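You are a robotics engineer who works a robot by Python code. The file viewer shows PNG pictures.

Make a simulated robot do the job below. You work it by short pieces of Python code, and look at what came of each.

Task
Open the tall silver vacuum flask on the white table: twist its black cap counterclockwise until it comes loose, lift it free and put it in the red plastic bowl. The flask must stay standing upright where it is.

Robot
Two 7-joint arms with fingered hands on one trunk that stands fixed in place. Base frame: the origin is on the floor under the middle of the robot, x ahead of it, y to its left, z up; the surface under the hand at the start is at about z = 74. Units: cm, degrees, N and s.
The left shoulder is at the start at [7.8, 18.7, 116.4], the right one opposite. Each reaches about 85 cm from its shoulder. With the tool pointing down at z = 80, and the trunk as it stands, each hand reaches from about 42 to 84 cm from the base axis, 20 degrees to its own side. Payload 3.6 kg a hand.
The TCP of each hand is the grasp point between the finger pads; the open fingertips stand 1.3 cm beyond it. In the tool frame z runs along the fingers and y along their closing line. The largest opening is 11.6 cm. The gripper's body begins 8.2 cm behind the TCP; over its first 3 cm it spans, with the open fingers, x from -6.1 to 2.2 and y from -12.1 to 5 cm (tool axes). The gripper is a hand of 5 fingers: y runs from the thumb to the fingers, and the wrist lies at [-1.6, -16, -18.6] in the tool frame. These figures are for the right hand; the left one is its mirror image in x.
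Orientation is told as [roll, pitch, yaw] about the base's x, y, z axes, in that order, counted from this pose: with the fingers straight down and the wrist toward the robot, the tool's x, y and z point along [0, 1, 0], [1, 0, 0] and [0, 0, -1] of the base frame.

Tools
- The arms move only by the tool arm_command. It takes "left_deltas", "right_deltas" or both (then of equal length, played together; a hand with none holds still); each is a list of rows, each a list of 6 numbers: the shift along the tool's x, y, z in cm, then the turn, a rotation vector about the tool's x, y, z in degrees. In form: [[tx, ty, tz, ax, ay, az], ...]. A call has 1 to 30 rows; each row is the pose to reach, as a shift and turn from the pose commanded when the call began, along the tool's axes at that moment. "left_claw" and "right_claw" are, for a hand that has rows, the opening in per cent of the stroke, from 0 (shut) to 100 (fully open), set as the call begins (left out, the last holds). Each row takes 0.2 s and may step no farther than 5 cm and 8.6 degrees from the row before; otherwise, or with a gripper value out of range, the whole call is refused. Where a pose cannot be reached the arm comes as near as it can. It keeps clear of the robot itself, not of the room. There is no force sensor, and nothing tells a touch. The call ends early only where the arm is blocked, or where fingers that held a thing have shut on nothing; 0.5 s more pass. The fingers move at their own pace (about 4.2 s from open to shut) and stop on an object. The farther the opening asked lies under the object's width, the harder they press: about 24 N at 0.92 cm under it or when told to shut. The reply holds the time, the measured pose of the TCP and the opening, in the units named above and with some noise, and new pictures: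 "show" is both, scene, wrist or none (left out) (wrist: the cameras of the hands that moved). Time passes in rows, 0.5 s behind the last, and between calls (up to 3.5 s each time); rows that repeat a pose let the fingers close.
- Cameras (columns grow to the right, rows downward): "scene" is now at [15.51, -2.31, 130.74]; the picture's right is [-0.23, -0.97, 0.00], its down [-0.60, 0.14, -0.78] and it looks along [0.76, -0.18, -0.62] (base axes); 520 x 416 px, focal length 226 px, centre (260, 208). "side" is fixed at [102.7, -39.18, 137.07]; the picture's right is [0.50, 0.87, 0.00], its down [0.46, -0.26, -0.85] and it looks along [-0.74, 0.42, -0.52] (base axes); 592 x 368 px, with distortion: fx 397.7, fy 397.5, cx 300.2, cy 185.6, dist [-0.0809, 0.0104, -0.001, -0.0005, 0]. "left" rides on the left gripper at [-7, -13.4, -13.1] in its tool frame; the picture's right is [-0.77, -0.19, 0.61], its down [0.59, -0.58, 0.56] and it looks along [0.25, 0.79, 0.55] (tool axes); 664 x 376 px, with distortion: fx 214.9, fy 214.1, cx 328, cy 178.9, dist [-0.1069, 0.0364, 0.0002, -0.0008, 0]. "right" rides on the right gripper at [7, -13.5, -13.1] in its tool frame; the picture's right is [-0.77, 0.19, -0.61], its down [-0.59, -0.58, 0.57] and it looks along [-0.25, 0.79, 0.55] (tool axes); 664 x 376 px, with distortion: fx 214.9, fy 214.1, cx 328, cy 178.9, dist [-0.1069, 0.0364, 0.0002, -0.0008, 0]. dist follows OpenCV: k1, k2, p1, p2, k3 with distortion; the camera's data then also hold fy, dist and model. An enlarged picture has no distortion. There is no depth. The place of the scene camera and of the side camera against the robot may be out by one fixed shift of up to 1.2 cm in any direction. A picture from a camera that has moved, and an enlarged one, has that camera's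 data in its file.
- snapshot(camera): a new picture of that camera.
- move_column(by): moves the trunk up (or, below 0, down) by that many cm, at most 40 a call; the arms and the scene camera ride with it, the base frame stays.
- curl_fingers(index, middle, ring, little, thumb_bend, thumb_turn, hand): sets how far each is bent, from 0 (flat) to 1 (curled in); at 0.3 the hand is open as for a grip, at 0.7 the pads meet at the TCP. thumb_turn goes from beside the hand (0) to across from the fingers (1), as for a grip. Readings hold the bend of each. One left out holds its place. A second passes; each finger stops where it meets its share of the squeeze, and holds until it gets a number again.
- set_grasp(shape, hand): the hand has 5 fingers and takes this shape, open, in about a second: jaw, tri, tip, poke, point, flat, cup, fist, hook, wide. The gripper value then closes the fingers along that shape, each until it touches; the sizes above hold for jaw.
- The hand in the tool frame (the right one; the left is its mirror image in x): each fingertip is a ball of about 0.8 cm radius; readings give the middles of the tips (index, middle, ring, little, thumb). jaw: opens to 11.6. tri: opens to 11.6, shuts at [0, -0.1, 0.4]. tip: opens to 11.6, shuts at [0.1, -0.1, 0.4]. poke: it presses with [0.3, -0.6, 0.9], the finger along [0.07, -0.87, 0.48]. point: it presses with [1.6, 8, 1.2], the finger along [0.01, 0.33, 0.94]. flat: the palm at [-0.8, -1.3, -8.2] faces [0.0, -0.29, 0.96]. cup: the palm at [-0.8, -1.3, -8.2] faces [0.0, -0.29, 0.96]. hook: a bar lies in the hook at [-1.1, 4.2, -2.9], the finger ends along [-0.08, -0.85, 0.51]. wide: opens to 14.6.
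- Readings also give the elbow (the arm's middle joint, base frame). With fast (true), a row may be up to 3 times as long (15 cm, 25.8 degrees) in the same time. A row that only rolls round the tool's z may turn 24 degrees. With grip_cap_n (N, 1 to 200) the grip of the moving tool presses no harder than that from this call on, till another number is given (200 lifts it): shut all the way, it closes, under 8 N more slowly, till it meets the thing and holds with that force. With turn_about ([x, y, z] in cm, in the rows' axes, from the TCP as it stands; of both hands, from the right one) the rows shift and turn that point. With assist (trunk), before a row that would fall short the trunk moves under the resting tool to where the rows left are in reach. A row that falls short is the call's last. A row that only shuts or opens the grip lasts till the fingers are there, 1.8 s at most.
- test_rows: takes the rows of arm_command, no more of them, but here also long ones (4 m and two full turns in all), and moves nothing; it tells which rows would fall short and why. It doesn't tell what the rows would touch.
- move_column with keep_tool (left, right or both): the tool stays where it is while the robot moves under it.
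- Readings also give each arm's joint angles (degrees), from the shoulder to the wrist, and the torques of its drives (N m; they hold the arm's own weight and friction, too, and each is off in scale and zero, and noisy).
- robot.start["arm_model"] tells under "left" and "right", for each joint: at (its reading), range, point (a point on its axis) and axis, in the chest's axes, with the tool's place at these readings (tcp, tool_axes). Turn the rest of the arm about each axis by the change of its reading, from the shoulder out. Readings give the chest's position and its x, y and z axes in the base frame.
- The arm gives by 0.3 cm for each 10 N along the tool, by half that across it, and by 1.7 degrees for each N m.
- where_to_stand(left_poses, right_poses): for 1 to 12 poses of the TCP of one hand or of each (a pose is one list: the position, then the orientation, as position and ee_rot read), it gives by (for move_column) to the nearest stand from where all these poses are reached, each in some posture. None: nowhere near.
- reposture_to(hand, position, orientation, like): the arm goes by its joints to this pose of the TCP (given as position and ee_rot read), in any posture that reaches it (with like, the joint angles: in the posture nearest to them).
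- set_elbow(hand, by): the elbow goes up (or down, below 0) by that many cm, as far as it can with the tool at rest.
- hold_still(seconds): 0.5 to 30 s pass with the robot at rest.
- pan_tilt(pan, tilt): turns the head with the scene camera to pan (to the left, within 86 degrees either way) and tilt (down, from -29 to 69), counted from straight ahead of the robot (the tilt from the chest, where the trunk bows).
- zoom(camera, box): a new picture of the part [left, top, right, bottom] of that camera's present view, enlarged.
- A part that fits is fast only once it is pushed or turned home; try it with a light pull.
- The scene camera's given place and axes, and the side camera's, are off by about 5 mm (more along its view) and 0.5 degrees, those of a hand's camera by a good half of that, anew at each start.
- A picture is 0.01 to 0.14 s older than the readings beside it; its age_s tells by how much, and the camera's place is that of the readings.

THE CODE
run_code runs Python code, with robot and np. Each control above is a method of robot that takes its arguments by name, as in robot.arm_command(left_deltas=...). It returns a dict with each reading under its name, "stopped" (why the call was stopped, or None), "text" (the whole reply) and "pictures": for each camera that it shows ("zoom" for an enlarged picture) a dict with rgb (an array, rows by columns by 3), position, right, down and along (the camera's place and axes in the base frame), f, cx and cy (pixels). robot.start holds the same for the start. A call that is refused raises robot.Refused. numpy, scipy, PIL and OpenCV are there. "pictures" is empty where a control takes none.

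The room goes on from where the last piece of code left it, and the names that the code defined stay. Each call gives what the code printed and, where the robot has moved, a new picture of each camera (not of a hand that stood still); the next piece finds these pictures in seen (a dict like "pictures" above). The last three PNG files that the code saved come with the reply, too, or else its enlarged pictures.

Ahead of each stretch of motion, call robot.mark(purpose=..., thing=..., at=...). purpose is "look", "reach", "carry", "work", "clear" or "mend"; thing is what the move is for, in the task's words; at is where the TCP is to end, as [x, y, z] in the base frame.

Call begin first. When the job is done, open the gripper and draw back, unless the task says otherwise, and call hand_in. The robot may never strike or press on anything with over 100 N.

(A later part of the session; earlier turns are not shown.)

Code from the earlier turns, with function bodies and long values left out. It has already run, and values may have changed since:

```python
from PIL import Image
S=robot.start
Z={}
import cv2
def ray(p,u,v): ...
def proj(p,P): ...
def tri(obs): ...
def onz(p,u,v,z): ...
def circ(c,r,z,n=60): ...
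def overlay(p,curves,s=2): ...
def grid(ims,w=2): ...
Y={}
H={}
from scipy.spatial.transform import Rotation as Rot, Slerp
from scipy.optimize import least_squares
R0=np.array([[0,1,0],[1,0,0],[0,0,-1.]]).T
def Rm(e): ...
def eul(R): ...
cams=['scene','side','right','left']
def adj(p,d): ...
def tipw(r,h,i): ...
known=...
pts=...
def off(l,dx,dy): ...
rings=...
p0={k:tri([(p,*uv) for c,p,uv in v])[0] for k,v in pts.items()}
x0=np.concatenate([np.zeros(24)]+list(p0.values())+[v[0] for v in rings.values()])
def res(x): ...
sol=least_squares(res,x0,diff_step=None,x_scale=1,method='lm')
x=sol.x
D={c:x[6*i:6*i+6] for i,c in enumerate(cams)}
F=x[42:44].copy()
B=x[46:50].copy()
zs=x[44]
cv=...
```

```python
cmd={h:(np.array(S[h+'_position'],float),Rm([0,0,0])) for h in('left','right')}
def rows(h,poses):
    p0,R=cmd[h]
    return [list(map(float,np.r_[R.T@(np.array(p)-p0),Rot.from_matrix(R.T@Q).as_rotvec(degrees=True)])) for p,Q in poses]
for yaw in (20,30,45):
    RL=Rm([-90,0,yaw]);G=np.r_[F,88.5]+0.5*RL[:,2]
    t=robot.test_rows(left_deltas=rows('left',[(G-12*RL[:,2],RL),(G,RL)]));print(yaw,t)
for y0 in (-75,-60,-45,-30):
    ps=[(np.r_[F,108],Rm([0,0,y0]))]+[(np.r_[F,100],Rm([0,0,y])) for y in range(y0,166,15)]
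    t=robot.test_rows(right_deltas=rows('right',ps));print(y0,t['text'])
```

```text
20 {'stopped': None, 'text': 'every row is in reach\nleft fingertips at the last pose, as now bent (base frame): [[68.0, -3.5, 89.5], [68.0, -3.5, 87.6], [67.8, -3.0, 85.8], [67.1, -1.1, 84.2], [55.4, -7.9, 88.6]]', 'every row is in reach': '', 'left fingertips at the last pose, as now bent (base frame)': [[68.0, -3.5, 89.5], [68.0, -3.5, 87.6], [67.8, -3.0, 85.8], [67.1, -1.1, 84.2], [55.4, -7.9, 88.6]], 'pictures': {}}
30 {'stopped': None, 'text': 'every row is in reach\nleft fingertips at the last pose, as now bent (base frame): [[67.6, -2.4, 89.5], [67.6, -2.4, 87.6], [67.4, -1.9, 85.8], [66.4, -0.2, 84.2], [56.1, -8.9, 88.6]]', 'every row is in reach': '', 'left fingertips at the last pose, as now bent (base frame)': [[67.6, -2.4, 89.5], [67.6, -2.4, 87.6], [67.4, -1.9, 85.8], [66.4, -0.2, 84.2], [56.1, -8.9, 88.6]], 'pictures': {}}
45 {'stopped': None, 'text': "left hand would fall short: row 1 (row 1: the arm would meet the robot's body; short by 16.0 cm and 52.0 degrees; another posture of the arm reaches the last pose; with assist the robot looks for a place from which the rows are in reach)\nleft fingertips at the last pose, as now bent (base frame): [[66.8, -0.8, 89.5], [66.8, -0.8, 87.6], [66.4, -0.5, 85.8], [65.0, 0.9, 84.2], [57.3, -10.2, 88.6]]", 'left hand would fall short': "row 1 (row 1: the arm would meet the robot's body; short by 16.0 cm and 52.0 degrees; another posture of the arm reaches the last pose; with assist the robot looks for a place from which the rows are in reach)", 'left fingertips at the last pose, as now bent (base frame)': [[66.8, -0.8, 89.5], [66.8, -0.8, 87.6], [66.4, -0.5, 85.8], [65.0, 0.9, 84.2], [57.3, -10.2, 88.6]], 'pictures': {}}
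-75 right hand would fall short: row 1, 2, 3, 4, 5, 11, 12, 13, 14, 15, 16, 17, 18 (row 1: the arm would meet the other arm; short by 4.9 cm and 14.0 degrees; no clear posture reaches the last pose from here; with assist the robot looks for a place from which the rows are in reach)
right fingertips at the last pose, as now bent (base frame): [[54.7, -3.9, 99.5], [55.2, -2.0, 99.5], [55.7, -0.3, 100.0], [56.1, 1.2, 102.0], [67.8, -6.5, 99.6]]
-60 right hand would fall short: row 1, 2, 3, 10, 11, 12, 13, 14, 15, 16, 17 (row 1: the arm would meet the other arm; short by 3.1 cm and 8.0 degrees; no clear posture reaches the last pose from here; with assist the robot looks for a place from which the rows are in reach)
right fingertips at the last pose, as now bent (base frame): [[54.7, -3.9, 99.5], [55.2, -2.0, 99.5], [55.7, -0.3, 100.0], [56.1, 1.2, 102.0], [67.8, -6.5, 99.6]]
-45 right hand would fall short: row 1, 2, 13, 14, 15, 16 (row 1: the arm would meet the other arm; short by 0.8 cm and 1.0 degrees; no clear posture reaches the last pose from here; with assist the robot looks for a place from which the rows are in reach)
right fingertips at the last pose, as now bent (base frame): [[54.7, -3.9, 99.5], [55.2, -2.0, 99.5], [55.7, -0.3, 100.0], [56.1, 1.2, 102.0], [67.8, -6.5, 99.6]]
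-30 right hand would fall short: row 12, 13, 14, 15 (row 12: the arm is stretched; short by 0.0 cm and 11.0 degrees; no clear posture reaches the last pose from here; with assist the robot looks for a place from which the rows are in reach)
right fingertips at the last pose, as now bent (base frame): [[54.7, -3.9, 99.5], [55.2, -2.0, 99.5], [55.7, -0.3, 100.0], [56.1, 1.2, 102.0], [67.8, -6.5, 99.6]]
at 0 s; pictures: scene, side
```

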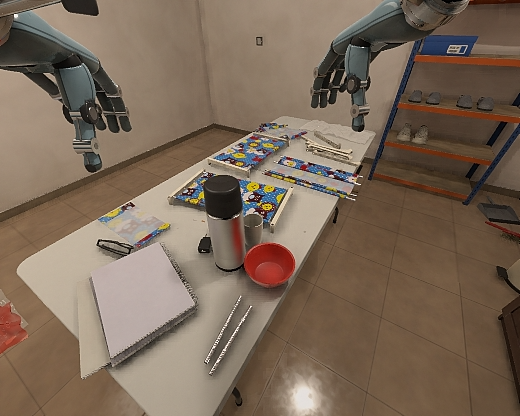

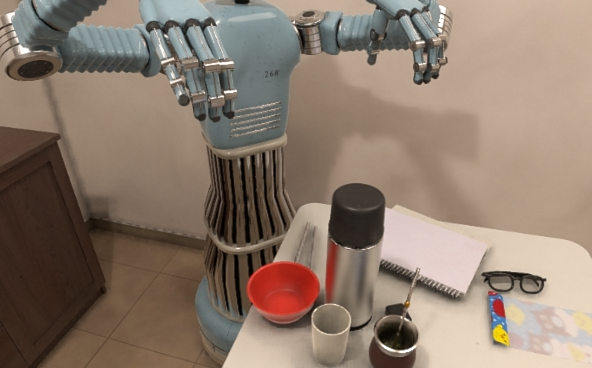

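```python
AM=S['arm_model'];last=S
def fk(h,q,r=None):
    r=r or last;m=AM[h];R=np.eye(3);t=np.zeros(3);P=[]
    for i in range(7):
        p=np.array(m['point'][i]);a=np.array(m['axis'][i]);P.append(R@p+t)
        Ri=Rot.from_rotvec(a/np.linalg.norm(a)*np.radians(q[i]-m['at'][i])).as_matrix()
        t=R@(p-Ri@p)+t;R=R@Ri
    C=np.array(r['chest axes']).T;c=np.array(r['chest position'])
    return C@(R@np.array(m['tcp'])+t)+c,C@R@np.array(m['tool_axes']).T,np.array(P)@C.T+c
def ik(h,p,Q,q0):
    lo,hi=np.array(AM[h]['range']).T;q0=np.clip(q0,lo+.01,hi-.01)
    def f(q):
        a,R,_=fk(h,q);return np.r_[a-p,Rot.from_matrix(R@Q.T).as_rotvec()*30,(q-q0)*0.01]
    s=least_squares(f,q0,bounds=(lo,hi));return s.x,np.linalg.norm(s.fun[:6])
def bez(P,Ra,Rb,n,rot_end=1.0):
    P=np.array(P,float);sl=Slerp([0,1],Rot.from_matrix([Ra,Rb]));out=[]
    for i in range(1,n+1):
        u=i/n;s=0.4*u+0.6*(3*u*u-2*u**3);Q=P.copy()
        while len(Q)>1: Q=Q[:-1]*(1-s)+Q[1:]*s
        out.append((Q[0],sl(min(1,s/rot_end)).as_matrix()))
    return out
RL=Rm([-90,0,20]);GL=np.r_[F,88.5]+0.5*RL[:,2];PL=GL-8*RL[:,2]
Lp=bez([cmd['left'][0],[53,13,104],PL-7*RL[:,2]+[0,0,1],PL],cmd['left'][1],RL,18)
q=np.array(S['left_joint angles'])
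for p,Q in Lp+[(GL,RL)]:
    q,e=ik('left',p,Q,q);J=fk('left',q)[2];print(p,q.round(),round(e,2),J[3],J[5])
Rp=bez([cmd['right'][0],[56,-14,119],np.r_[F,114],np.r_[F,106]],cmd['right'][1],Rm([0,0,-45]),18)
q=np.array(S['right_joint angles'])
for p,Q in Rp[2::3]+[(np.r_[F,100],Rm([0,0,y])) for y in range(-45,121,15)]:
    q,e=ik('right',p,Q,q);J=fk('right',q)[2];print(p,eul(Q)[2].round(),q.round(),round(e,2),J[3],J[5])
print(robot.test_rows(left_deltas=rows('left',Lp+[(GL,RL)]))['text'])
for y0 in(-75,-60,-45):
    Rp=bez([cmd['right'][0],[56,-14,119],np.r_[F,114],np.r_[F,106]],cmd['right'][1],Rm([0,0,y0]),18)
    ex=[(np.r_[F,100],Rm([0,0,y])) for y in np.linspace(y0,105,12)]
    print(y0,robot.test_rows(left_deltas=rows('left',Lp+[(GL,RL)]*12),right_deltas=rows('right',Rp+ex))['text'])
```

```text
[ 50.46  10.73 116.66] [  83.   56.  -26.  125.   63. -113.   69.] 0.0 [ 33.43  36.62 118.35] [ 34.29  13.02 135.09]
[ 50.78  10.94 115.1 ] [  79.   57.  -25.  127.   61. -110.   71.] 0.0 [ 32.69  37.73 116.54] [ 34.39  14.12 133.21]
[ 51.18  11.12 113.19] [  73.   58.  -23.  130.   59. -105.   73.] 0.0 [ 31.64  38.96 114.29] [ 34.52  15.38 130.82]
[ 51.65  11.24 110.99] [  66.   59.  -21.  132.   56. -100.   75.] 0.0 [ 30.22  40.17 111.64] [ 34.67  16.69 127.97]
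[ 52.18  11.25 108.57] [ 58.  59. -19. 134.  51. -94.  77.] 0.0 [ 28.43  41.2  108.69] [ 34.83  17.95 124.7 ]
[ 52.77  11.12 106.01] [ 49.  58. -17. 135.  46. -88.  79.] 0.01 [ 26.33  41.88 105.51] [ 35.01  19.08 121.1 ]
[ 53.4   10.84 103.39] [ 41.  56. -16. 135.  40. -80.  81.] 0.01 [ 23.99  42.05 102.2 ] [ 35.21  20.   117.23]
[ 54.05  10.41 100.81] [ 33.  52. -16. 134.  34. -72.  82.] 0.01 [21.54 41.65 98.92] [ 35.41  20.65 113.23]
[54.71  9.81 98.35] [ 27.  48. -16. 132.  29. -64.  84.] 0.01 [19.12 40.63 95.8 ] [ 35.63  20.99 109.2 ]
[55.36  9.07 96.09] [ 22.  43. -16. 129.  24. -56.  85.] 0.0 [16.89 39.09 93.  ] [ 35.86  20.99 105.26]
[55.99  8.22 94.09] [ 18.  38. -17. 125.  20. -48.  86.] 0.0 [14.95 37.15 90.61] [ 36.1   20.67 101.54]
[56.59  7.29 92.4 ] [ 15.  33. -17. 121.  17. -40.  86.] 0.0 [13.4  34.98 88.68] [36.33 20.06 98.14]
[57.14  6.31 91.05] [ 13.  28. -17. 117.  15. -33.  87.] 0.0 [12.25 32.74 87.18] [36.57 19.21 95.13]
[57.64  5.33 90.03] [ 11.  24. -17. 113.  14. -27.  88.] 0.0 [11.45 30.58 86.07] [36.8  18.2  92.57]
[58.07  4.4  89.31] [ 11.  20. -17. 109.  14. -21.  88.] 0.0 [10.96 28.6  85.28] [37.01 17.11 90.49]
[58.42  3.55 88.86] [ 10.  16. -17. 106.  13. -17.  89.] 0.0 [10.68 26.89 84.75] [37.2  16.04 88.87]
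[58.7   2.84 88.61] [ 10.  14. -17. 104.  13. -13.  89.] 0.0 [10.55 25.5  84.41] [37.36 15.09 87.68]
[58.9  2.3 88.5] [ 10.  12. -17. 102.  13. -11.  89.] 0.0 [10.5  24.48 84.21] [37.48 14.33 86.88]
[61.64 -5.22 88.5 ] [ 16.  -1. -16.  92.   6. -11.  85.] 0.01 [13.29 17.15 84.35] [40.21  6.82 86.88]
[ 53.36 -21.37 118.96] -5.0 [  85.   78.  -33.  117. -108.   97. -122.] 0.01 [ 25.66 -43.6  122.78] [ 37.26 -21.6  137.59]
[ 55.66 -16.06 117.87] -13.0 [  92.   64.  -42.  113. -117.  107. -110.] 0.01 [ 31.32 -38.29 123.07] [ 39.68 -14.05 136.5 ]
[ 58.23 -10.74 115.53] -22.0 [  97.   51.  -50.  105. -126.  113.  -98.] 0.01 [ 35.56 -31.78 122.88] [ 42.81  -6.12 134.16]
[ 60.27  -6.88 112.14] -32.0 [ 101.   41.  -60.   96. -128.  115.  -88.] 0.01 [ 37.54 -26.38 122.89] [ 45.82   0.22 130.77]
[ 61.27  -5.08 108.55] -40.0 [ 102.   35.  -67.   88. -128.  115.  -79.] 0.01 [ 38.33 -22.92 122.43] [ 47.96   3.96 127.19]
[ 61.47  -4.75 106.  ] -45.0 [ 102.   32.  -70.   85. -127.  115.  -73.] 0.0 [ 38.62 -21.45 121.79] [ 49.     5.43 124.64]
[ 61.47  -4.75 100.  ] -45.0 [  97.   31.  -73.   87. -130.  112.  -69.] 0.0 [ 38.95 -21.72 118.47] [ 49.     5.43 118.64]
[ 61.47  -4.75 100.  ] -30.0 [  95.   38.  -74.   97. -132.  103.  -77.] 0.01 [ 38.24 -25.8  118.81] [ 46.79   1.86 118.63]
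[ 61.47  -4.75 100.  ] -15.0 [  93.   46.  -73.  105. -134.   92.  -87.] 0.01 [ 36.99 -29.81 118.98] [ 45.58  -2.16 118.63]
[ 61.47  -4.75 100.  ] 0.0 [  91.   53.  -72.  109. -133.   78.  -99.] 0.01 [ 35.3  -33.47 118.99] [ 45.45  -6.36 118.63]
[ 61.47  -4.75 100.  ] 15.0 [  88.   59.  -71.  109. -128.   64. -115.] 0.01 [ 33.53 -36.37 118.97] [ 46.41 -10.45 118.63]
[ 61.47  -4.75 100.  ] 30.0 [  86.   62.  -70.  106. -116.   50. -137.] 0.02 [ 32.22 -38.15 118.88] [ 48.39 -14.15 118.63]
[ 61.47  -4.75 100.  ] 45.0 [  83.   63.  -66.   99.  -97.   45. -167.] 0.03 [ 31.89 -38.68 117.54] [ 51.26 -17.2  118.63]
[ 61.47  -4.75 100.  ] 60.0 [  96.   65.  -86.  103.  -90.   31. -172.] 5.18 [ 31.51 -38.23 122.6 ] [ 49.79 -16.28 117.89]
[ 61.47  -4.75 100.  ] 75.0 [ 119.   62. -121.  108.  -90.    5. -172.] 10.73 [ 31.14 -34.62 130.31] [ 47.61 -16.09 115.36]
[ 61.47  -4.75 100.  ] 90.0 [ 120.   38. -147.   58. -150.  -66. -105.] 0.08 [ 36.2  -23.91 129.11] [ 62.99 -20.77 118.61]
[ 61.47  -4.75 100.  ] 105.0 [ 110.   30. -145.   31. -153.  -89. -107.] 0.06 [ 38.48 -20.89 122.84] [ 67.1  -19.8  118.64]
[ 61.47  -4.75 100.  ] 120.0 [ 103.   23. -144.   11. -156. -105. -112.] 2.24 [ 39.13 -18.31 117.96] [ 68.06 -18.08 118.88]
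every row is in reach
left fingertips at the last pose, as now bent (base frame): [[68.0, -3.5, 89.5], [68.0, -3.5, 87.6], [67.8, -3.0, 85.8], [67.1, -1.1, 84.2], [55.4, -7.9, 88.6]]
-75 every row is in reach
left fingertips at the last pose, as now bent (base frame): [[68.0, -3.5, 89.5], [68.0, -3.5, 87.6], [67.8, -3.0, 85.8], [67.1, -1.1, 84.2], [55.4, -7.9, 88.6]]
right fingertips at the last pose, as now bent (base frame): [[58.7, 1.4, 99.5], [60.6, 1.9, 99.5], [62.3, 2.4, 100.0], [63.9, 2.8, 102.0], [63.1, -11.2, 99.6]]
-60 every row is in reach
left fingertips at the last pose, as now bent (base frame): [[68.0, -3.5, 89.5], [68.0, -3.5, 87.6], [67.8, -3.0, 85.8], [67.1, -1.1, 84.2], [55.4, -7.9, 88.6]]
right fingertips at the last pose, as now bent (base frame): [[58.7, 1.4, 99.5], [60.6, 1.9, 99.5], [62.3, 2.4, 100.0], [63.9, 2.8, 102.0], [63.1, -11.2, 99.6]]
-45 every row is in reach
left fingertips at the last pose, as now bent (base frame): [[68.0, -3.5, 89.5], [68.0, -3.5, 87.6], [67.8, -3.0, 85.8], [67.1, -1.1, 84.2], [55.4, -7.9, 88.6]]
right fingertips at the last pose, as now bent (base frame): [[58.7, 1.4, 99.5], [60.6, 1.9, 99.5], [62.3, 2.4, 100.0], [63.9, 2.8, 102.0], [63.1, -11.2, 99.6]]
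at 0 s; pictures: scene, side
```

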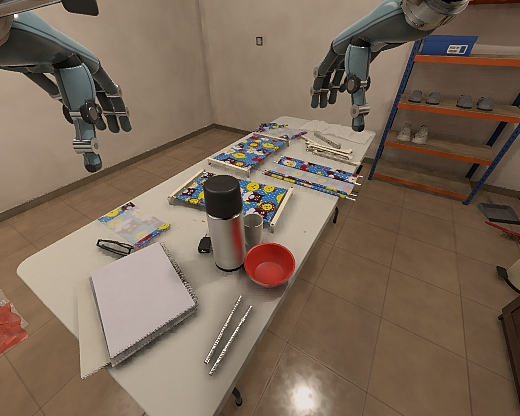

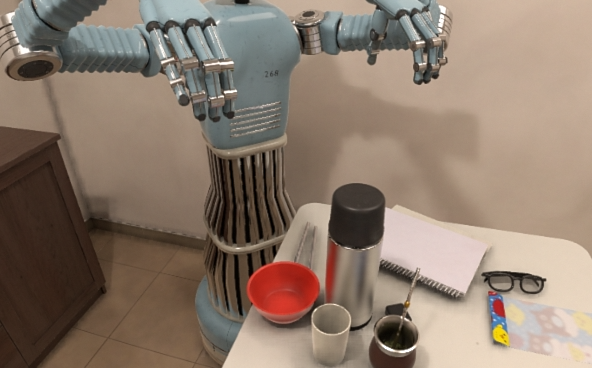

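```python
def ik2(h,p,Q,q0,ez):
    def f(q):
        a,R,J=fk(h,q);return np.r_[a-p,Rot.from_matrix(R@Q.T).as_rotvec()*30,(J[3][2]-ez)*0.1,(q-q0)*0.0005]
    s=least_squares(f,q0);return s.x,np.linalg.norm(s.fun[:6])
for ez in (105,112,119,126,132):
    print('elbow',ez);q=np.array([97,31,-73,87,-130,112,-69.])
    for y in range(-90,121,15):
        q,e=ik2('right',np.r_[F,100],Rm([0,0,y]),q,ez);print(y,q.round(),round(e,1),end=' | ' if (y//15)%2==0 else '\n')
    print()
```

```text
elbow 105
-90 [  93.  -13.   13.   28. -230.  123.  -83.] 0.3 | -75 [  80.  -16.    6.   54. -237.  121. -105.] 0.0
-60 [  75.    3.  -27.   72. -197.  129. -101.] 0.0 | -45 [  74.   13.  -36.   86. -179.  126. -102.] 0.0
-30 [  72.   22.  -39.   96. -169.  119. -106.] 0.0 | -15 [  69.   29.  -39.  104. -160.  109. -114.] 0.0
0 [  66.   35.  -36.  108. -151.   98. -124.] 0.0 | 15 [  63.   40.  -33.  108. -141.   86. -137.] 0.0
30 [  61.   43.  -30.  105. -129.   77. -155.] 0.0 | 45 [  61.   44.  -26.   97. -115.   72. -177.] 0.0
60 [  62.   41.  -22.   87. -102.   76. -199.] 0.0 | 75 [  65.   34.  -15.   74.  -98.   87. -220.] 0.0
90 [  73.   14.   17.   57. -126.  112. -245.] 0.0 | 105 [  83.   16.   18.   33. -129.  114. -265.] 0.2
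120 [  93.   16.   26.   15. -142.  117. -285.] 2.3 | 
elbow 112
-90 [  95.  -12.   13.   25. -228.  122.  -81.] 0.1 | -75 [  89.    8.  -46.   54. -164.  131.  -73.] 0.0
-60 [  87.   17.  -53.   72. -154.  128.  -75.] 0.0 | -45 [  85.   25.  -56.   86. -150.  121.  -81.] 0.0
-30 [  83.   32.  -56.   97. -148.  113.  -89.] 0.0 | -15 [  80.   40.  -55.  105. -145.  102.  -98.] 0.0
0 [  77.   46.  -53.  109. -140.   89. -110.] 0.0 | 15 [  74.   52.  -51.  109. -133.   75. -125.] 0.0
30 [  72.   55.  -48.  105. -121.   63. -145.] 0.0 | 45 [  71.   56.  -47.   98. -104.   57. -170.] 0.0
60 [  72.   54.  -46.   88.  -86.   58. -198.] 0.0 | 75 [  75.   49.  -45.   74.  -73.   67. -222.] 0.0
90 [  78.   41.  -41.   57.  -70.   83. -241.] 0.0 | 105 [  84.   18.   14.   30. -125.  113. -266.] 0.0
120 [  94.   16.   36.   13. -153.  116. -286.] 2.2 | 
elbow 119
-90 [ 108.    2.  -91.   23. -108.  117.  -58.] 0.0 | -75 [ 102.   16.  -78.   55. -122.  120.  -56.] 0.0
-60 [ 100.   24.  -76.   73. -125.  117.  -61.] 0.0 | -45 [  98.   31.  -75.   87. -129.  111.  -68.] 0.0
-30 [  95.   38.  -74.   97. -132.  103.  -76.] 0.0 | -15 [  93.   46.  -73.  105. -134.   92.  -87.] 0.0
0 [  91.   53.  -72.  109. -133.   78.  -99.] 0.0 | 15 [  88.   59.  -71.  109. -128.   63. -115.] 0.0
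30 [  87.   62.  -70.  106. -116.   50. -136.] 0.0 | 45 [  86.   64.  -71.   99.  -95.   41. -167.] 0.0
60 [  87.   62.  -72.   88.  -69.   43. -202.] 0.0 | 75 [  89.   57.  -75.   75.  -49.   53. -231.] 0.0
90 [  92.   49.  -78.   58.  -38.   69. -252.] 0.0 | 105 [  97.   36.  -87.   31.  -27.   89. -272.] 0.0
120 [  99.   25.  -93.   11.  -25.  105. -287.] 2.2 | 
elbow 126
-90 [ 120.   -4. -154.   26.  -43.  102.  -60.] 0.2 | -75 [ 136.  -18. -190.   54.   -2.   74.  -79.] 0.0
-60 [ 144.  -27. -198.   72.   14.   54.  -99.] 0.0 | -45 [ 150.  -32. -199.   85.   31.   38. -122.] 0.0
-30 [ 153.  -34. -199.   96.   61.   27. -161.] 0.0 | -15 [ 152.  -33. -202.  103.  101.   29. -211.] 0.0
0 [ 148.  -32. -207.  108.  122.   42. -243.] 0.0 | 15 [ 143.  -28. -212.  108.  128.   56. -261.] 0.0
30 [ 137.  -22. -218.  105.  128.   70. -274.] 0.0 | 45 [ 131.  -16. -221.   98.  124.   81. -284.] 0.0
60 [ 127.   -9. -222.   88.  117.   89. -292.] 0.0 | 75 [ 124.   -2. -220.   74.  109.   94. -298.] 0.0
90 [ 121.    8. -210.   57.   94.   95. -300.] 0.0 | 105 [ 112.   25. -165.   32.   46.   92. -292.] 0.1
120 [ 104.   22. -151.   13.   31.  104. -294.] 2.2 | 
elbow 132
-90 [ 121.   -3. -154.   29.  -42.  101.  -59.] 0.4 | -75 [ 133.    1. -151.   54.  -46.   83.  -60.] 0.0
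-60 [ 145.   -8. -169.   71.  -27.   57.  -74.] 0.0 | -45 [ 152.  -16. -178.   85.   -9.   35.  -94.] 0.0
-30 [ 156.  -19. -182.   96.   17.   17. -129.] 0.0 | -15 [ 156.  -20. -187.  103.   95.   14. -216.] 0.0
0 [ 154.  -19. -192.  107.  123.   29. -256.] 0.0 | 15 [ 149.  -15. -197.  108.  126.   45. -272.] 0.0
30 [ 144.  -10. -202.  104.  121.   58. -283.] 0.0 | 45 [ 139.   -4. -204.   97.  113.   68. -291.] 0.0
60 [ 135.    4. -202.   87.  102.   74. -297.] 0.0 | 75 [ 131.   15. -192.   74.   84.   74. -300.] 0.0
90 [ 124.   29. -167.   57.   51.   73. -294.] 0.0 | 105 [ 113.   26. -164.   34.   45.   91. -293.] 0.3
120 [ 105.   22. -159.   15.   39.  104. -295.] 2.3 |
at 0 s; pictures: none, as the robot has not moved
```

```python
q0=np.array(S['right_joint angles'])
for y0,z in((-70,109),(-45,109),(0,110)):
    q1,e=ik('right',np.r_[F,z],Rm([0,0,y0]),np.array([108,24,-85,70,62,-108,125.]));print(q1,e)
    for s in np.linspace(0,1,11):
        p,R,J=fk('right',q0+(q1-q0)*s);print('  ',p,eul(R).round(),J[5])
```

```text
[ 117.93   20.95  -90.99   57.     76.54 -115.    119.25] 0.01346320605683122
   [ 51.8  -24.88 119.22] [ 0. -0. -0.] [ 35.78 -26.52 137.84]
   [ 52.41 -10.47 121.83] [42.  9.  5.] [ 39.85 -25.2  137.05]
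   [ 52.37  -0.75 129.78] [87. 26. 17.] [ 43.69 -22.93 136.04]
   [ 55.59   3.02 138.52] [143.  35.  45.] [ 47.11 -19.81 134.89]
   [ 62.69   2.82 143.13] [-163.   24.   74.] [ 49.97 -16.02 133.66]
   [ 70.99   1.37 141.37] [-122.   -2.   82.] [ 52.21 -11.78 132.4 ]
   [ 77.03   0.17 134.35] [-82. -25.  66.] [ 53.78  -7.3  131.16]
   [ 78.76  -0.72 125.04] [-38. -31.  30.] [ 54.73  -2.78 130.  ]
   [ 76.05  -1.79 116.46] [ -9. -19.  -6.] [ 55.11   1.62 128.97]
   [ 69.84  -3.26 110.73] [  1.  -4. -38.] [ 55.     5.81 128.16]
   [ 61.47  -4.75 109.  ] [  0.   0. -70.] [ 54.46   9.74 127.63]
[ 113.25   34.54  -82.13   83.15   65.77 -107.96  109.76] 0.006527523766021265
   [ 51.8  -24.88 119.22] [ 0. -0. -0.] [ 35.78 -26.52 137.84]
   [ 51.52 -10.89 121.48] [39.  8.  5.] [ 38.61 -24.96 137.03]
   [ 49.88  -0.99 128.6 ] [80. 23. 16.] [ 41.24 -22.78 136.16]
   [ 50.67   3.45 137.26] [130.  34.  41.] [ 43.59 -20.05 135.25]
   [ 55.36   3.88 143.25] [-177.   28.   72.] [ 45.57 -16.87 134.31]
   [ 62.5    2.77 143.88] [-135.    5.   87.] [ 47.15 -13.33 133.32]
   [ 69.09   1.76 139.02] [-99. -21.  81.] [ 48.29  -9.58 132.29]
   [ 72.67   1.1  130.59] [-55. -35.  52.] [ 49.01  -5.71 131.2 ]
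   [ 72.25   0.15 121.26] [-17. -28.  15.] [ 49.33  -1.86 130.05]
   [ 68.16  -1.77 113.44] [ -0. -10. -16.] [ 49.31   1.88 128.86]
   [ 61.47  -4.74 109.  ] [ -0.  -0. -45.] [ 49.     5.44 127.63]
[107.41  56.5  -76.58 104.91  63.01 -77.12  76.75] 0.023218959614540166
   [ 51.8  -24.88 119.22] [ 0. -0. -0.] [ 35.78 -26.52 137.84]
   [ 50.41 -12.66 120.18] [33.  8.  5.] [ 37.47 -25.16 136.99]
   [ 47.62  -3.29 125.07] [67. 21. 13.] [ 39.03 -23.54 136.14]
   [ 46.35   1.99 132.14] [108.  35.  31.] [ 40.45 -21.71 135.28]
   [ 48.34   3.64 138.56] [159.  38.  62.] [ 41.69 -19.7  134.4 ]
   [ 53.35   3.11 141.71] [-156.   24.   86.] [ 42.75 -17.55 133.51]
   [ 59.55   1.83 140.3 ] [-121.    2.   93.] [ 43.63 -15.31 132.6 ]
   [ 64.65   0.55 134.68] [-87. -20.  83.] [ 44.33 -13.02 131.65]
   [ 66.93  -0.69 126.44] [-48. -29.  56.] [ 44.85 -10.74 130.68]
   [ 65.77  -2.31 117.59] [-15. -19.  25.] [ 45.22  -8.5  129.67]
   [ 61.47  -4.73 110.  ] [-0. -0. -0.] [ 45.46  -6.34 128.64]
at 0 s; pictures: none, as the robot has not moved
```

```python
def go(L=None,R=None,**kw):
    global last
    a={}
    if L is not None:a['left_deltas']=rows('left',L)
    if R is not None:a['right_deltas']=rows('right',R)
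    r=robot.arm_command(**a,**kw);last=r
    for h,P in(('left',L),('right',R)):
        if P is not None: cmd[h]=(np.array(P[-1][0],float),P[-1][1])
    print('t',r['clock'],'stopped',r['stopped'])
    if r['stopped'] or 'short' in r['text']: print(r['text'])
    for h in('left','right'):
        print(h,r[h+'_position'],r[h+'_ee_rot'],'cmd',cmd[h][0],eul(cmd[h][1]),'gap',r[h+'_finger_gap'],'\n   q',r[h+'_joint angles'],'tau',r[h+'_joint torques'],'\n   tips',r[h+'_fingertips'],r[h+'_bend'])
    return r
Rp=bez([cmd['right'][0],[56,-16,119],np.r_[F,115],np.r_[F,106]],cmd['right'][1],Rm([0,0,-70]),18)
t=robot.test_rows(left_deltas=rows('left',Lp),right_deltas=rows('right',Rp))['text'];print(t)
if t.startswith('every'):
    robot.mark(purpose='reach',thing='silver vacuum flask',at=GL.tolist())
    go(Lp,Rp)
```

```text
every row is in reach
left fingertips at the last pose, as now bent (base frame): [[65.2, 4.0, 89.5], [65.2, 4.0, 87.6], [65.1, 4.5, 85.8], [64.4, 6.4, 84.2], [52.7, -0.4, 88.6]]
right fingertips at the last pose, as now bent (base frame): [[64.4, -10.6, 105.5], [62.6, -11.3, 105.5], [61.0, -11.9, 106.0], [59.4, -12.4, 108.0], [59.0, 1.6, 105.6]]
t 4.1 stopped None
left [58.88, 2.19, 88.62] [-89.9, 0.1, 20.1] cmd [58.9  2.3 88.5] [-90.   0.  20.] gap 11.57 
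   q [10.7, 13.6, -18.6, 102.3, 1.8, -11.2, 102.1] tau [10.26, 0.44, 1.45, 7.46, -0.6, 1.94, -0.29] 
   tips [[-0.92, 6.63, 0.52], [1.03, 6.63, 0.55], [2.86, 6.6, 0.02], [4.48, 6.52, -1.98], [-0.1, -6.72, 0.41]] [0.3, 0.3, 0.3, 0.3, 0.3, 0.98]
right [61.43, -4.64, 106.02] [-0.2, 0.0, -69.8] cmd [ 61.47  -4.75 106.  ] [  0.   0. -70.] gap 11.6 
   q [122.1, 19.9, -105.0, 59.7, -90.9, 106.0, -56.4] tau [16.97, 5.13, 2.93, -2.72, -1.18, 0.78, -0.2] 
   tips [[0.93, 6.59, 0.46], [-1.03, 6.61, 0.6], [-2.75, 6.56, 0.05], [-4.38, 6.54, -1.99], [0.04, -6.75, 0.4]] [0.3, 0.3, 0.3, 0.3, 0.3, 0.98]
at 4 s; pictures: scene, right, left, side
```

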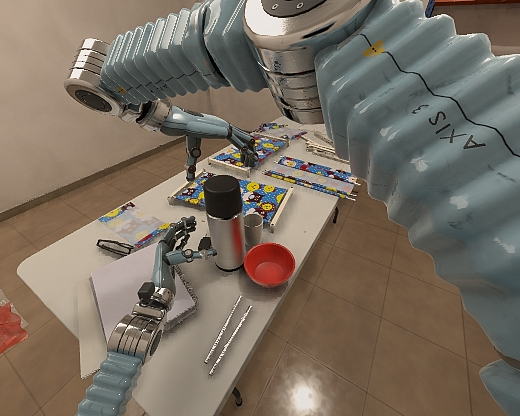

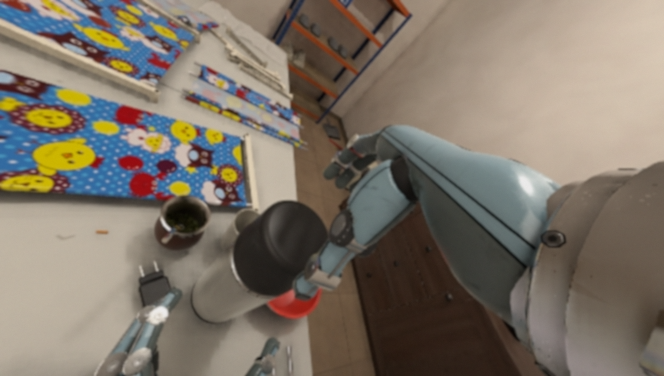

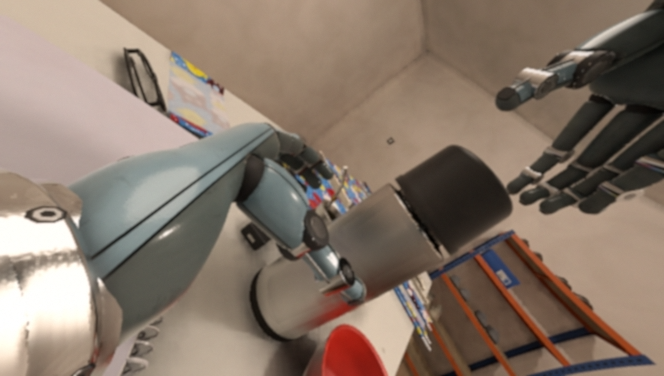

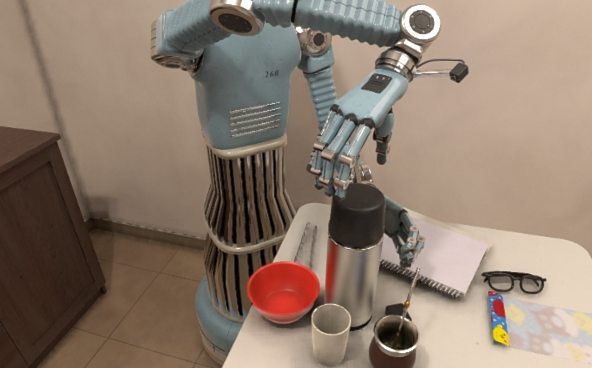

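```python
def hadj(h,p):
    Q=Rm(last[h+'_ee_rot'])@R0.T;return adj(p,np.r_[Q@D[h][:3],Q@D[h][3:]])
def zm(c,box): return robot.zoom(camera=c,box=box)['pictures']['zoom']
W={'right':zm('right',[130,180,370,330]),'left':zm('left',[300,120,540,290])}
cv=[circ(F,3.5,102),circ(F,4.2,101.2),circ(F,4.6,zs),circ(F,4.7,zs-1),circ(F,4.7,88.5),circ(F,4.6,73.8)]
Image.fromarray(grid([overlay(hadj(k,W[k]),cv,1.5) for k in W]+[overlay(W[k],cv,1.5) for k in W])).save('o2.png')
print(last['chest position'],last['chest axes'])
```

```text
[3.61, -0.0, 115.04] [[0.9926, 0.0, -0.1212], [0.0, 1.0, 0.0001], [0.1212, -0.0001, 0.9926]]
at 4 s; pictures: o2.png
```

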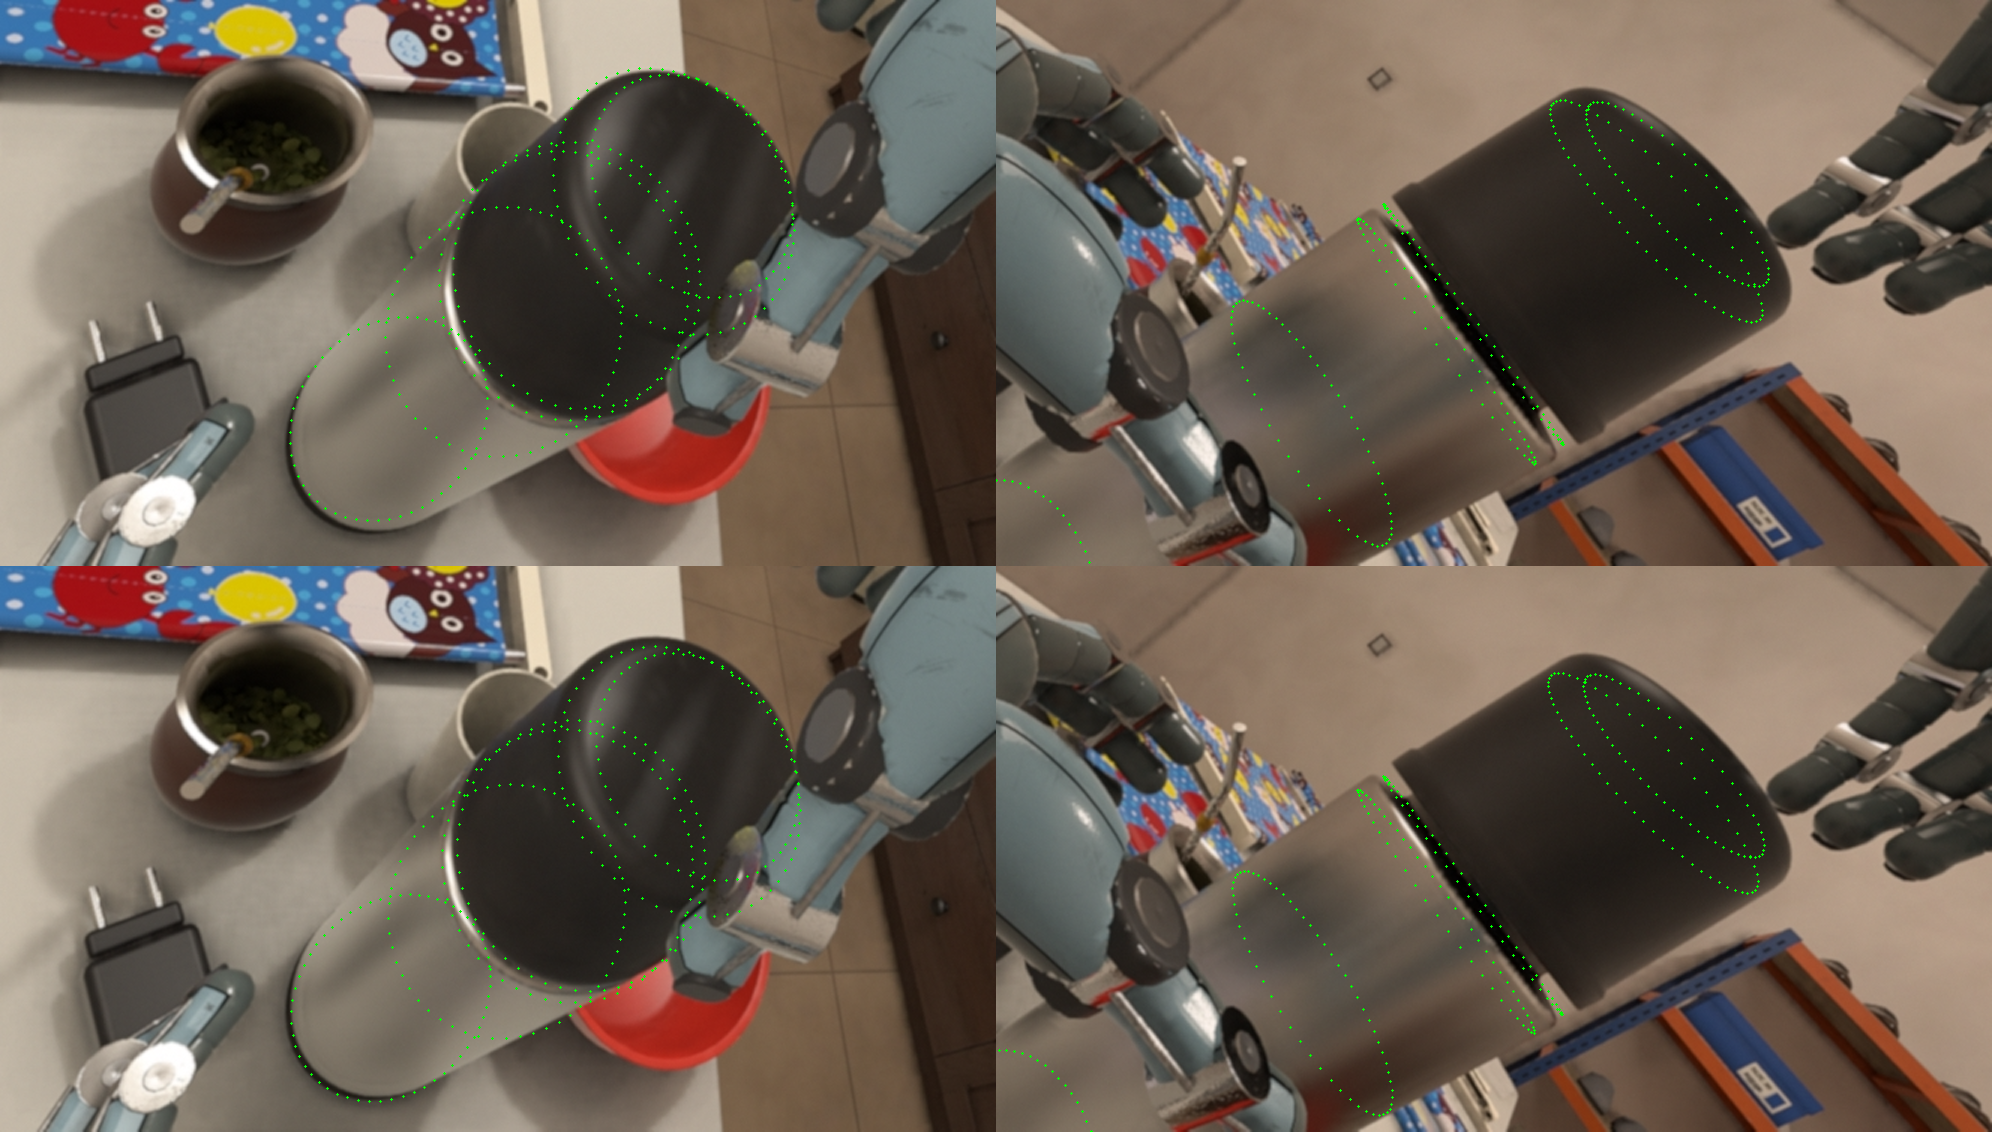

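```python
F=np.array([61.3,-4.8]);GL=np.r_[F,88.5]+0.5*RL[:,2]
def line(h,p,Q,n): return bez([cmd[h][0],p],cmd[h][1],Q,n)
robot.mark(purpose='reach',thing='silver vacuum flask',at=GL.tolist())
go(line('left',GL,RL,6),line('right',np.r_[F,100.1],Rm([0,0,-70]),6))
go([cmd['left']]*2,left_claw=68)
def views(fn='v.png',cv=None):
    global W
    W={'scene':zm('scene',[160,160,310,290]),'side':zm('side',[250,165,460,340]),'right':zm('right',[160,130,440,340]),'left':zm('left',[260,70,560,290])}
    ims=[overlay(adj(W[k],D[k]) if k in('scene','side') else hadj(k,W[k]),cv or [],1.4) for k in W]
    Image.fromarray(grid(ims)).save(fn)
def fl(F): return [circ(F,4.2,101.4,30),circ(F,4.7,94.4,30),circ(F,4.6,73.8,30)]
views(cv=fl(F))
```

```text
t 5.7 stopped None
left [61.52, -5.41, 88.69] [-89.9, 0.1, 20.1] cmd [61.47 -5.27 88.5 ] [-90.   0.  20.] gap 11.57 
   q [16.3, 0.3, -18.2, 93.2, -4.7, -11.5, 97.7] tau [11.99, -1.99, 0.2, 8.4, -0.43, 1.84, -0.22] 
   tips [[-0.92, 6.63, 0.52], [1.03, 6.63, 0.55], [2.86, 6.6, 0.02], [4.48, 6.52, -1.98], [-0.1, -6.72, 0.41]] [0.3, 0.3, 0.3, 0.3, 0.3, 0.98]
right [61.17, -4.78, 100.04] [-0.3, 0.0, -69.7] cmd [ 61.3  -4.8 100.1] [  0.   0. -70.] gap 11.6 
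   q [119.2, 17.9, -110.4, 62.6, -88.9, 100.2, -50.7] tau [16.66, 5.17, 2.9, -2.6, -1.18, 0.96, -0.17] 
   tips [[0.93, 6.59, 0.46], [-1.03, 6.61, 0.6], [-2.75, 6.56, 0.05], [-4.38, 6.54, -1.99], [0.04, -6.75, 0.4]] [0.3, 0.3, 0.3, 0.3, 0.3, 0.98]
t 7.0 stopped None
left [61.46, -5.37, 88.76] [-89.9, -0.2, 20.2] cmd [61.47 -5.27 88.5 ] [-90.   0.  20.] gap 9.51 
   q [16.1, 0.1, -18.2, 93.1, -5.0, -11.0, 97.4] tau [11.91, -2.44, 1.08, 7.9, -0.46, 1.42, -0.1] 
   tips [[-0.77, 5.55, 0.45], [0.98, 5.49, 0.38], [2.82, 5.53, 0.01], [4.4, 5.38, -1.78], [-0.04, -5.71, 0.38]] [0.38, 0.37, 0.37, 0.4, 0.38, 0.98]
right [61.13, -4.79, 100.07] [-0.2, 0.0, -69.8] cmd [ 61.3  -4.8 100.1] [  0.   0. -70.] gap 11.6 
   q [119.2, 17.9, -110.4, 62.6, -88.9, 100.2, -50.7] tau [16.99, 5.95, 2.87, -2.99, -1.17, 0.96, -0.21] 
   tips [[0.93, 6.59, 0.46], [-1.03, 6.61, 0.6], [-2.75, 6.56, 0.05], [-4.38, 6.54, -1.99], [0.04, -6.75, 0.4]] [0.3, 0.3, 0.3, 0.3, 0.3, 0.98]
at 7 s; pictures: scene, right, left, side, v.png
```

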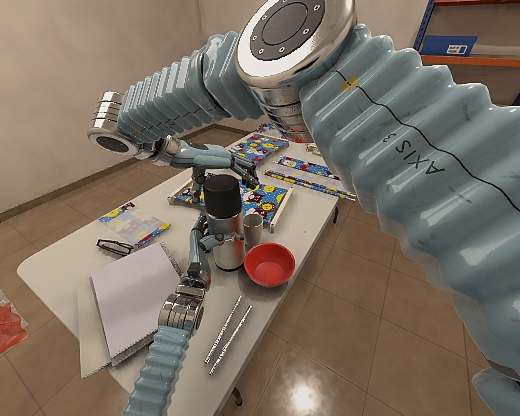

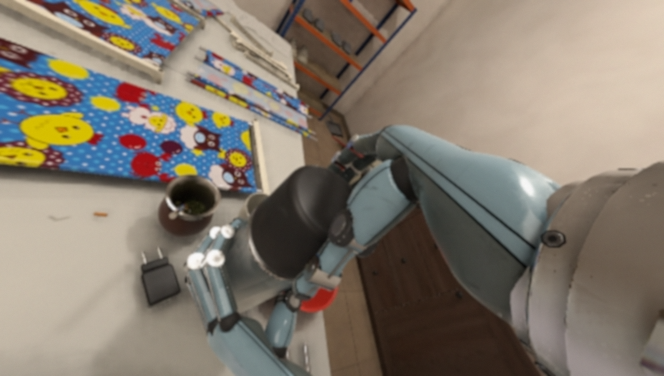

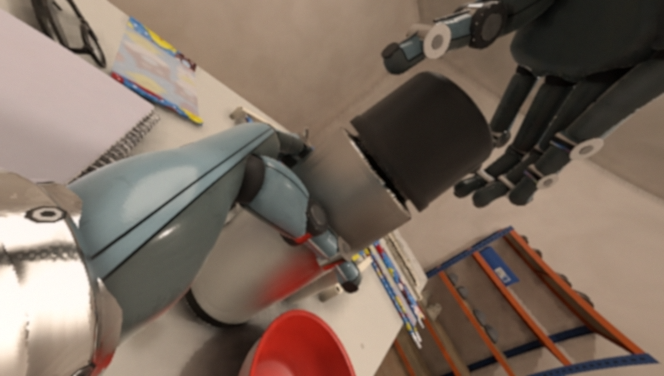

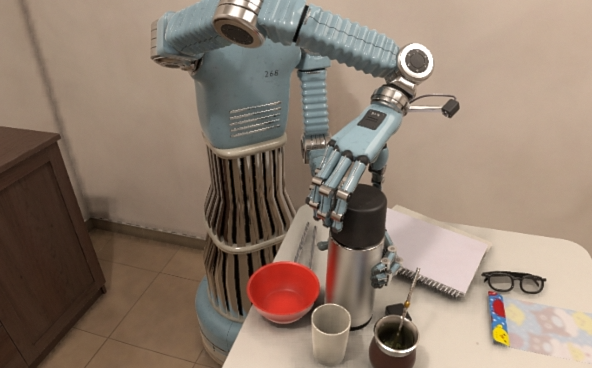

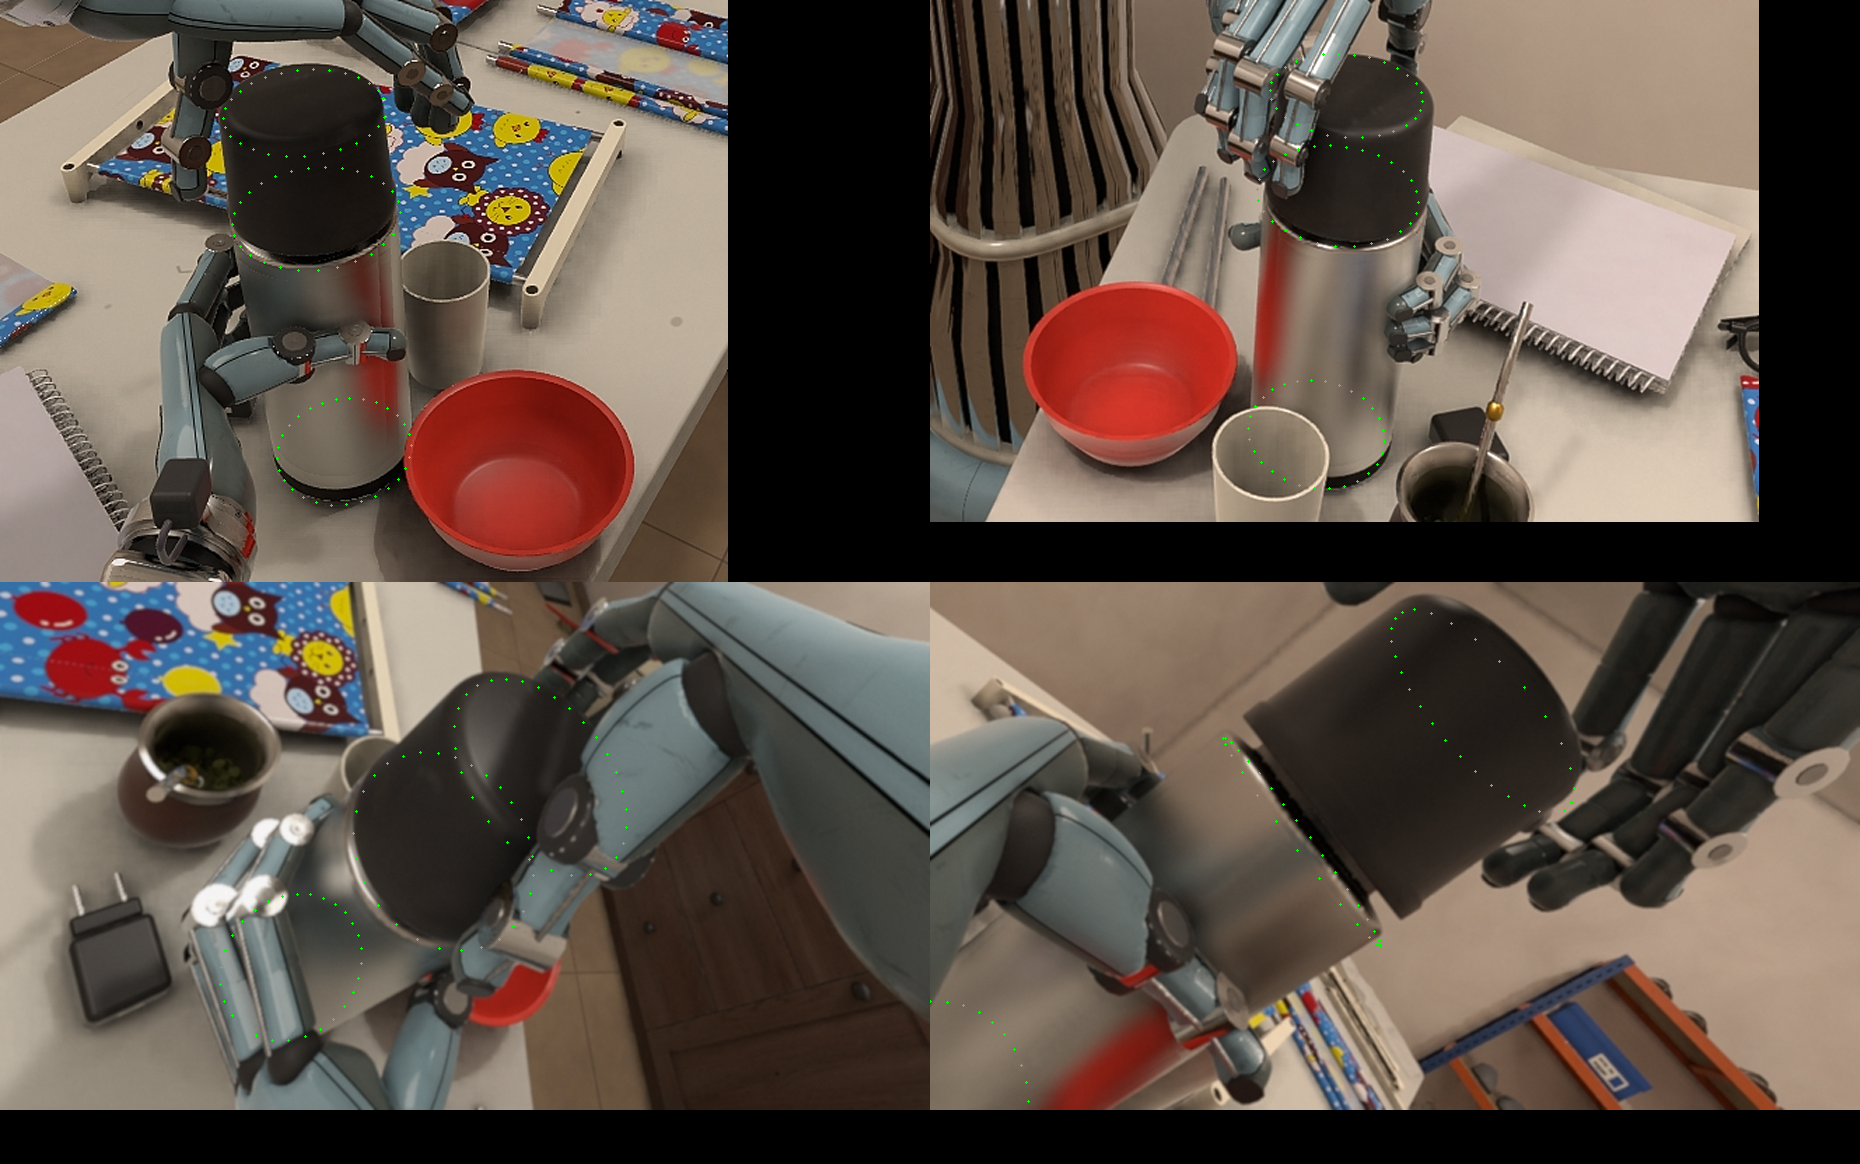

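```python
C=np.array([61.5,-4.72])
robot.mark(purpose='reach',thing='black cap',at=[*C,100.1])
go(R=line('right',np.r_[C,100.1],Rm([0,0,-70]),4),right_claw=54)
views(cv=fl(C))
def detail(fn='d.png'):
    a=zm('scene',[185,168,265,232]);b=zm('side',[295,178,420,256]);c=zm('scene',[190,215,270,279]);d=zm('left',[300,60,520,260])
    cl=cv2.createCLAHE(5,(4,4))
    ims=[np.repeat(cl.apply(cv2.cvtColor(p['rgb'],cv2.COLOR_RGB2GRAY))[...,None],3,2) for p in(a,b,c,d)]
    Image.fromarray(grid([cv2.resize(i,None,fx=1.4,fy=1.4) for i in ims])).save(fn);return a,b,c,d
d0=detail()
```

```text
t 8.8 stopped None
left [61.47, -5.49, 88.7] [-89.8, -0.1, 20.0] cmd [61.47 -5.27 88.5 ] [-90.   0.  20.] gap 9.65 
   q [16.3, 0.1, -18.3, 93.1, -4.9, -11.4, 97.5] tau [10.8, -1.63, 1.26, 8.63, -0.39, 1.66, -0.06] 
   tips [[-0.75, 5.64, 0.43], [1.05, 5.64, 0.44], [2.69, 5.7, -0.07], [4.4, 5.45, -1.82], [-0.17, -5.42, 0.32]] [0.37, 0.36, 0.36, 0.4, 0.38, 0.98]
right [61.4, -4.65, 100.2] [-0.1, 0.4, -69.7] cmd [ 61.5   -4.72 100.1 ] [  0.   0. -70.] gap 9.2 
   q [119.2, 17.9, -110.2, 62.1, -88.8, 100.1, -51.2] tau [15.28, 6.35, 1.4, -3.21, -1.62, 1.02, -0.17] 
   tips [[0.91, 5.4, 0.42], [-0.91, 5.07, 0.39], [-2.79, 4.29, -0.04], [-4.38, 4.49, -1.58], [-0.11, -5.76, 0.4]] [0.38, 0.4, 0.46, 0.46, 0.38, 0.99]
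at 9 s; pictures: scene, right, side, v.png, d.png
```

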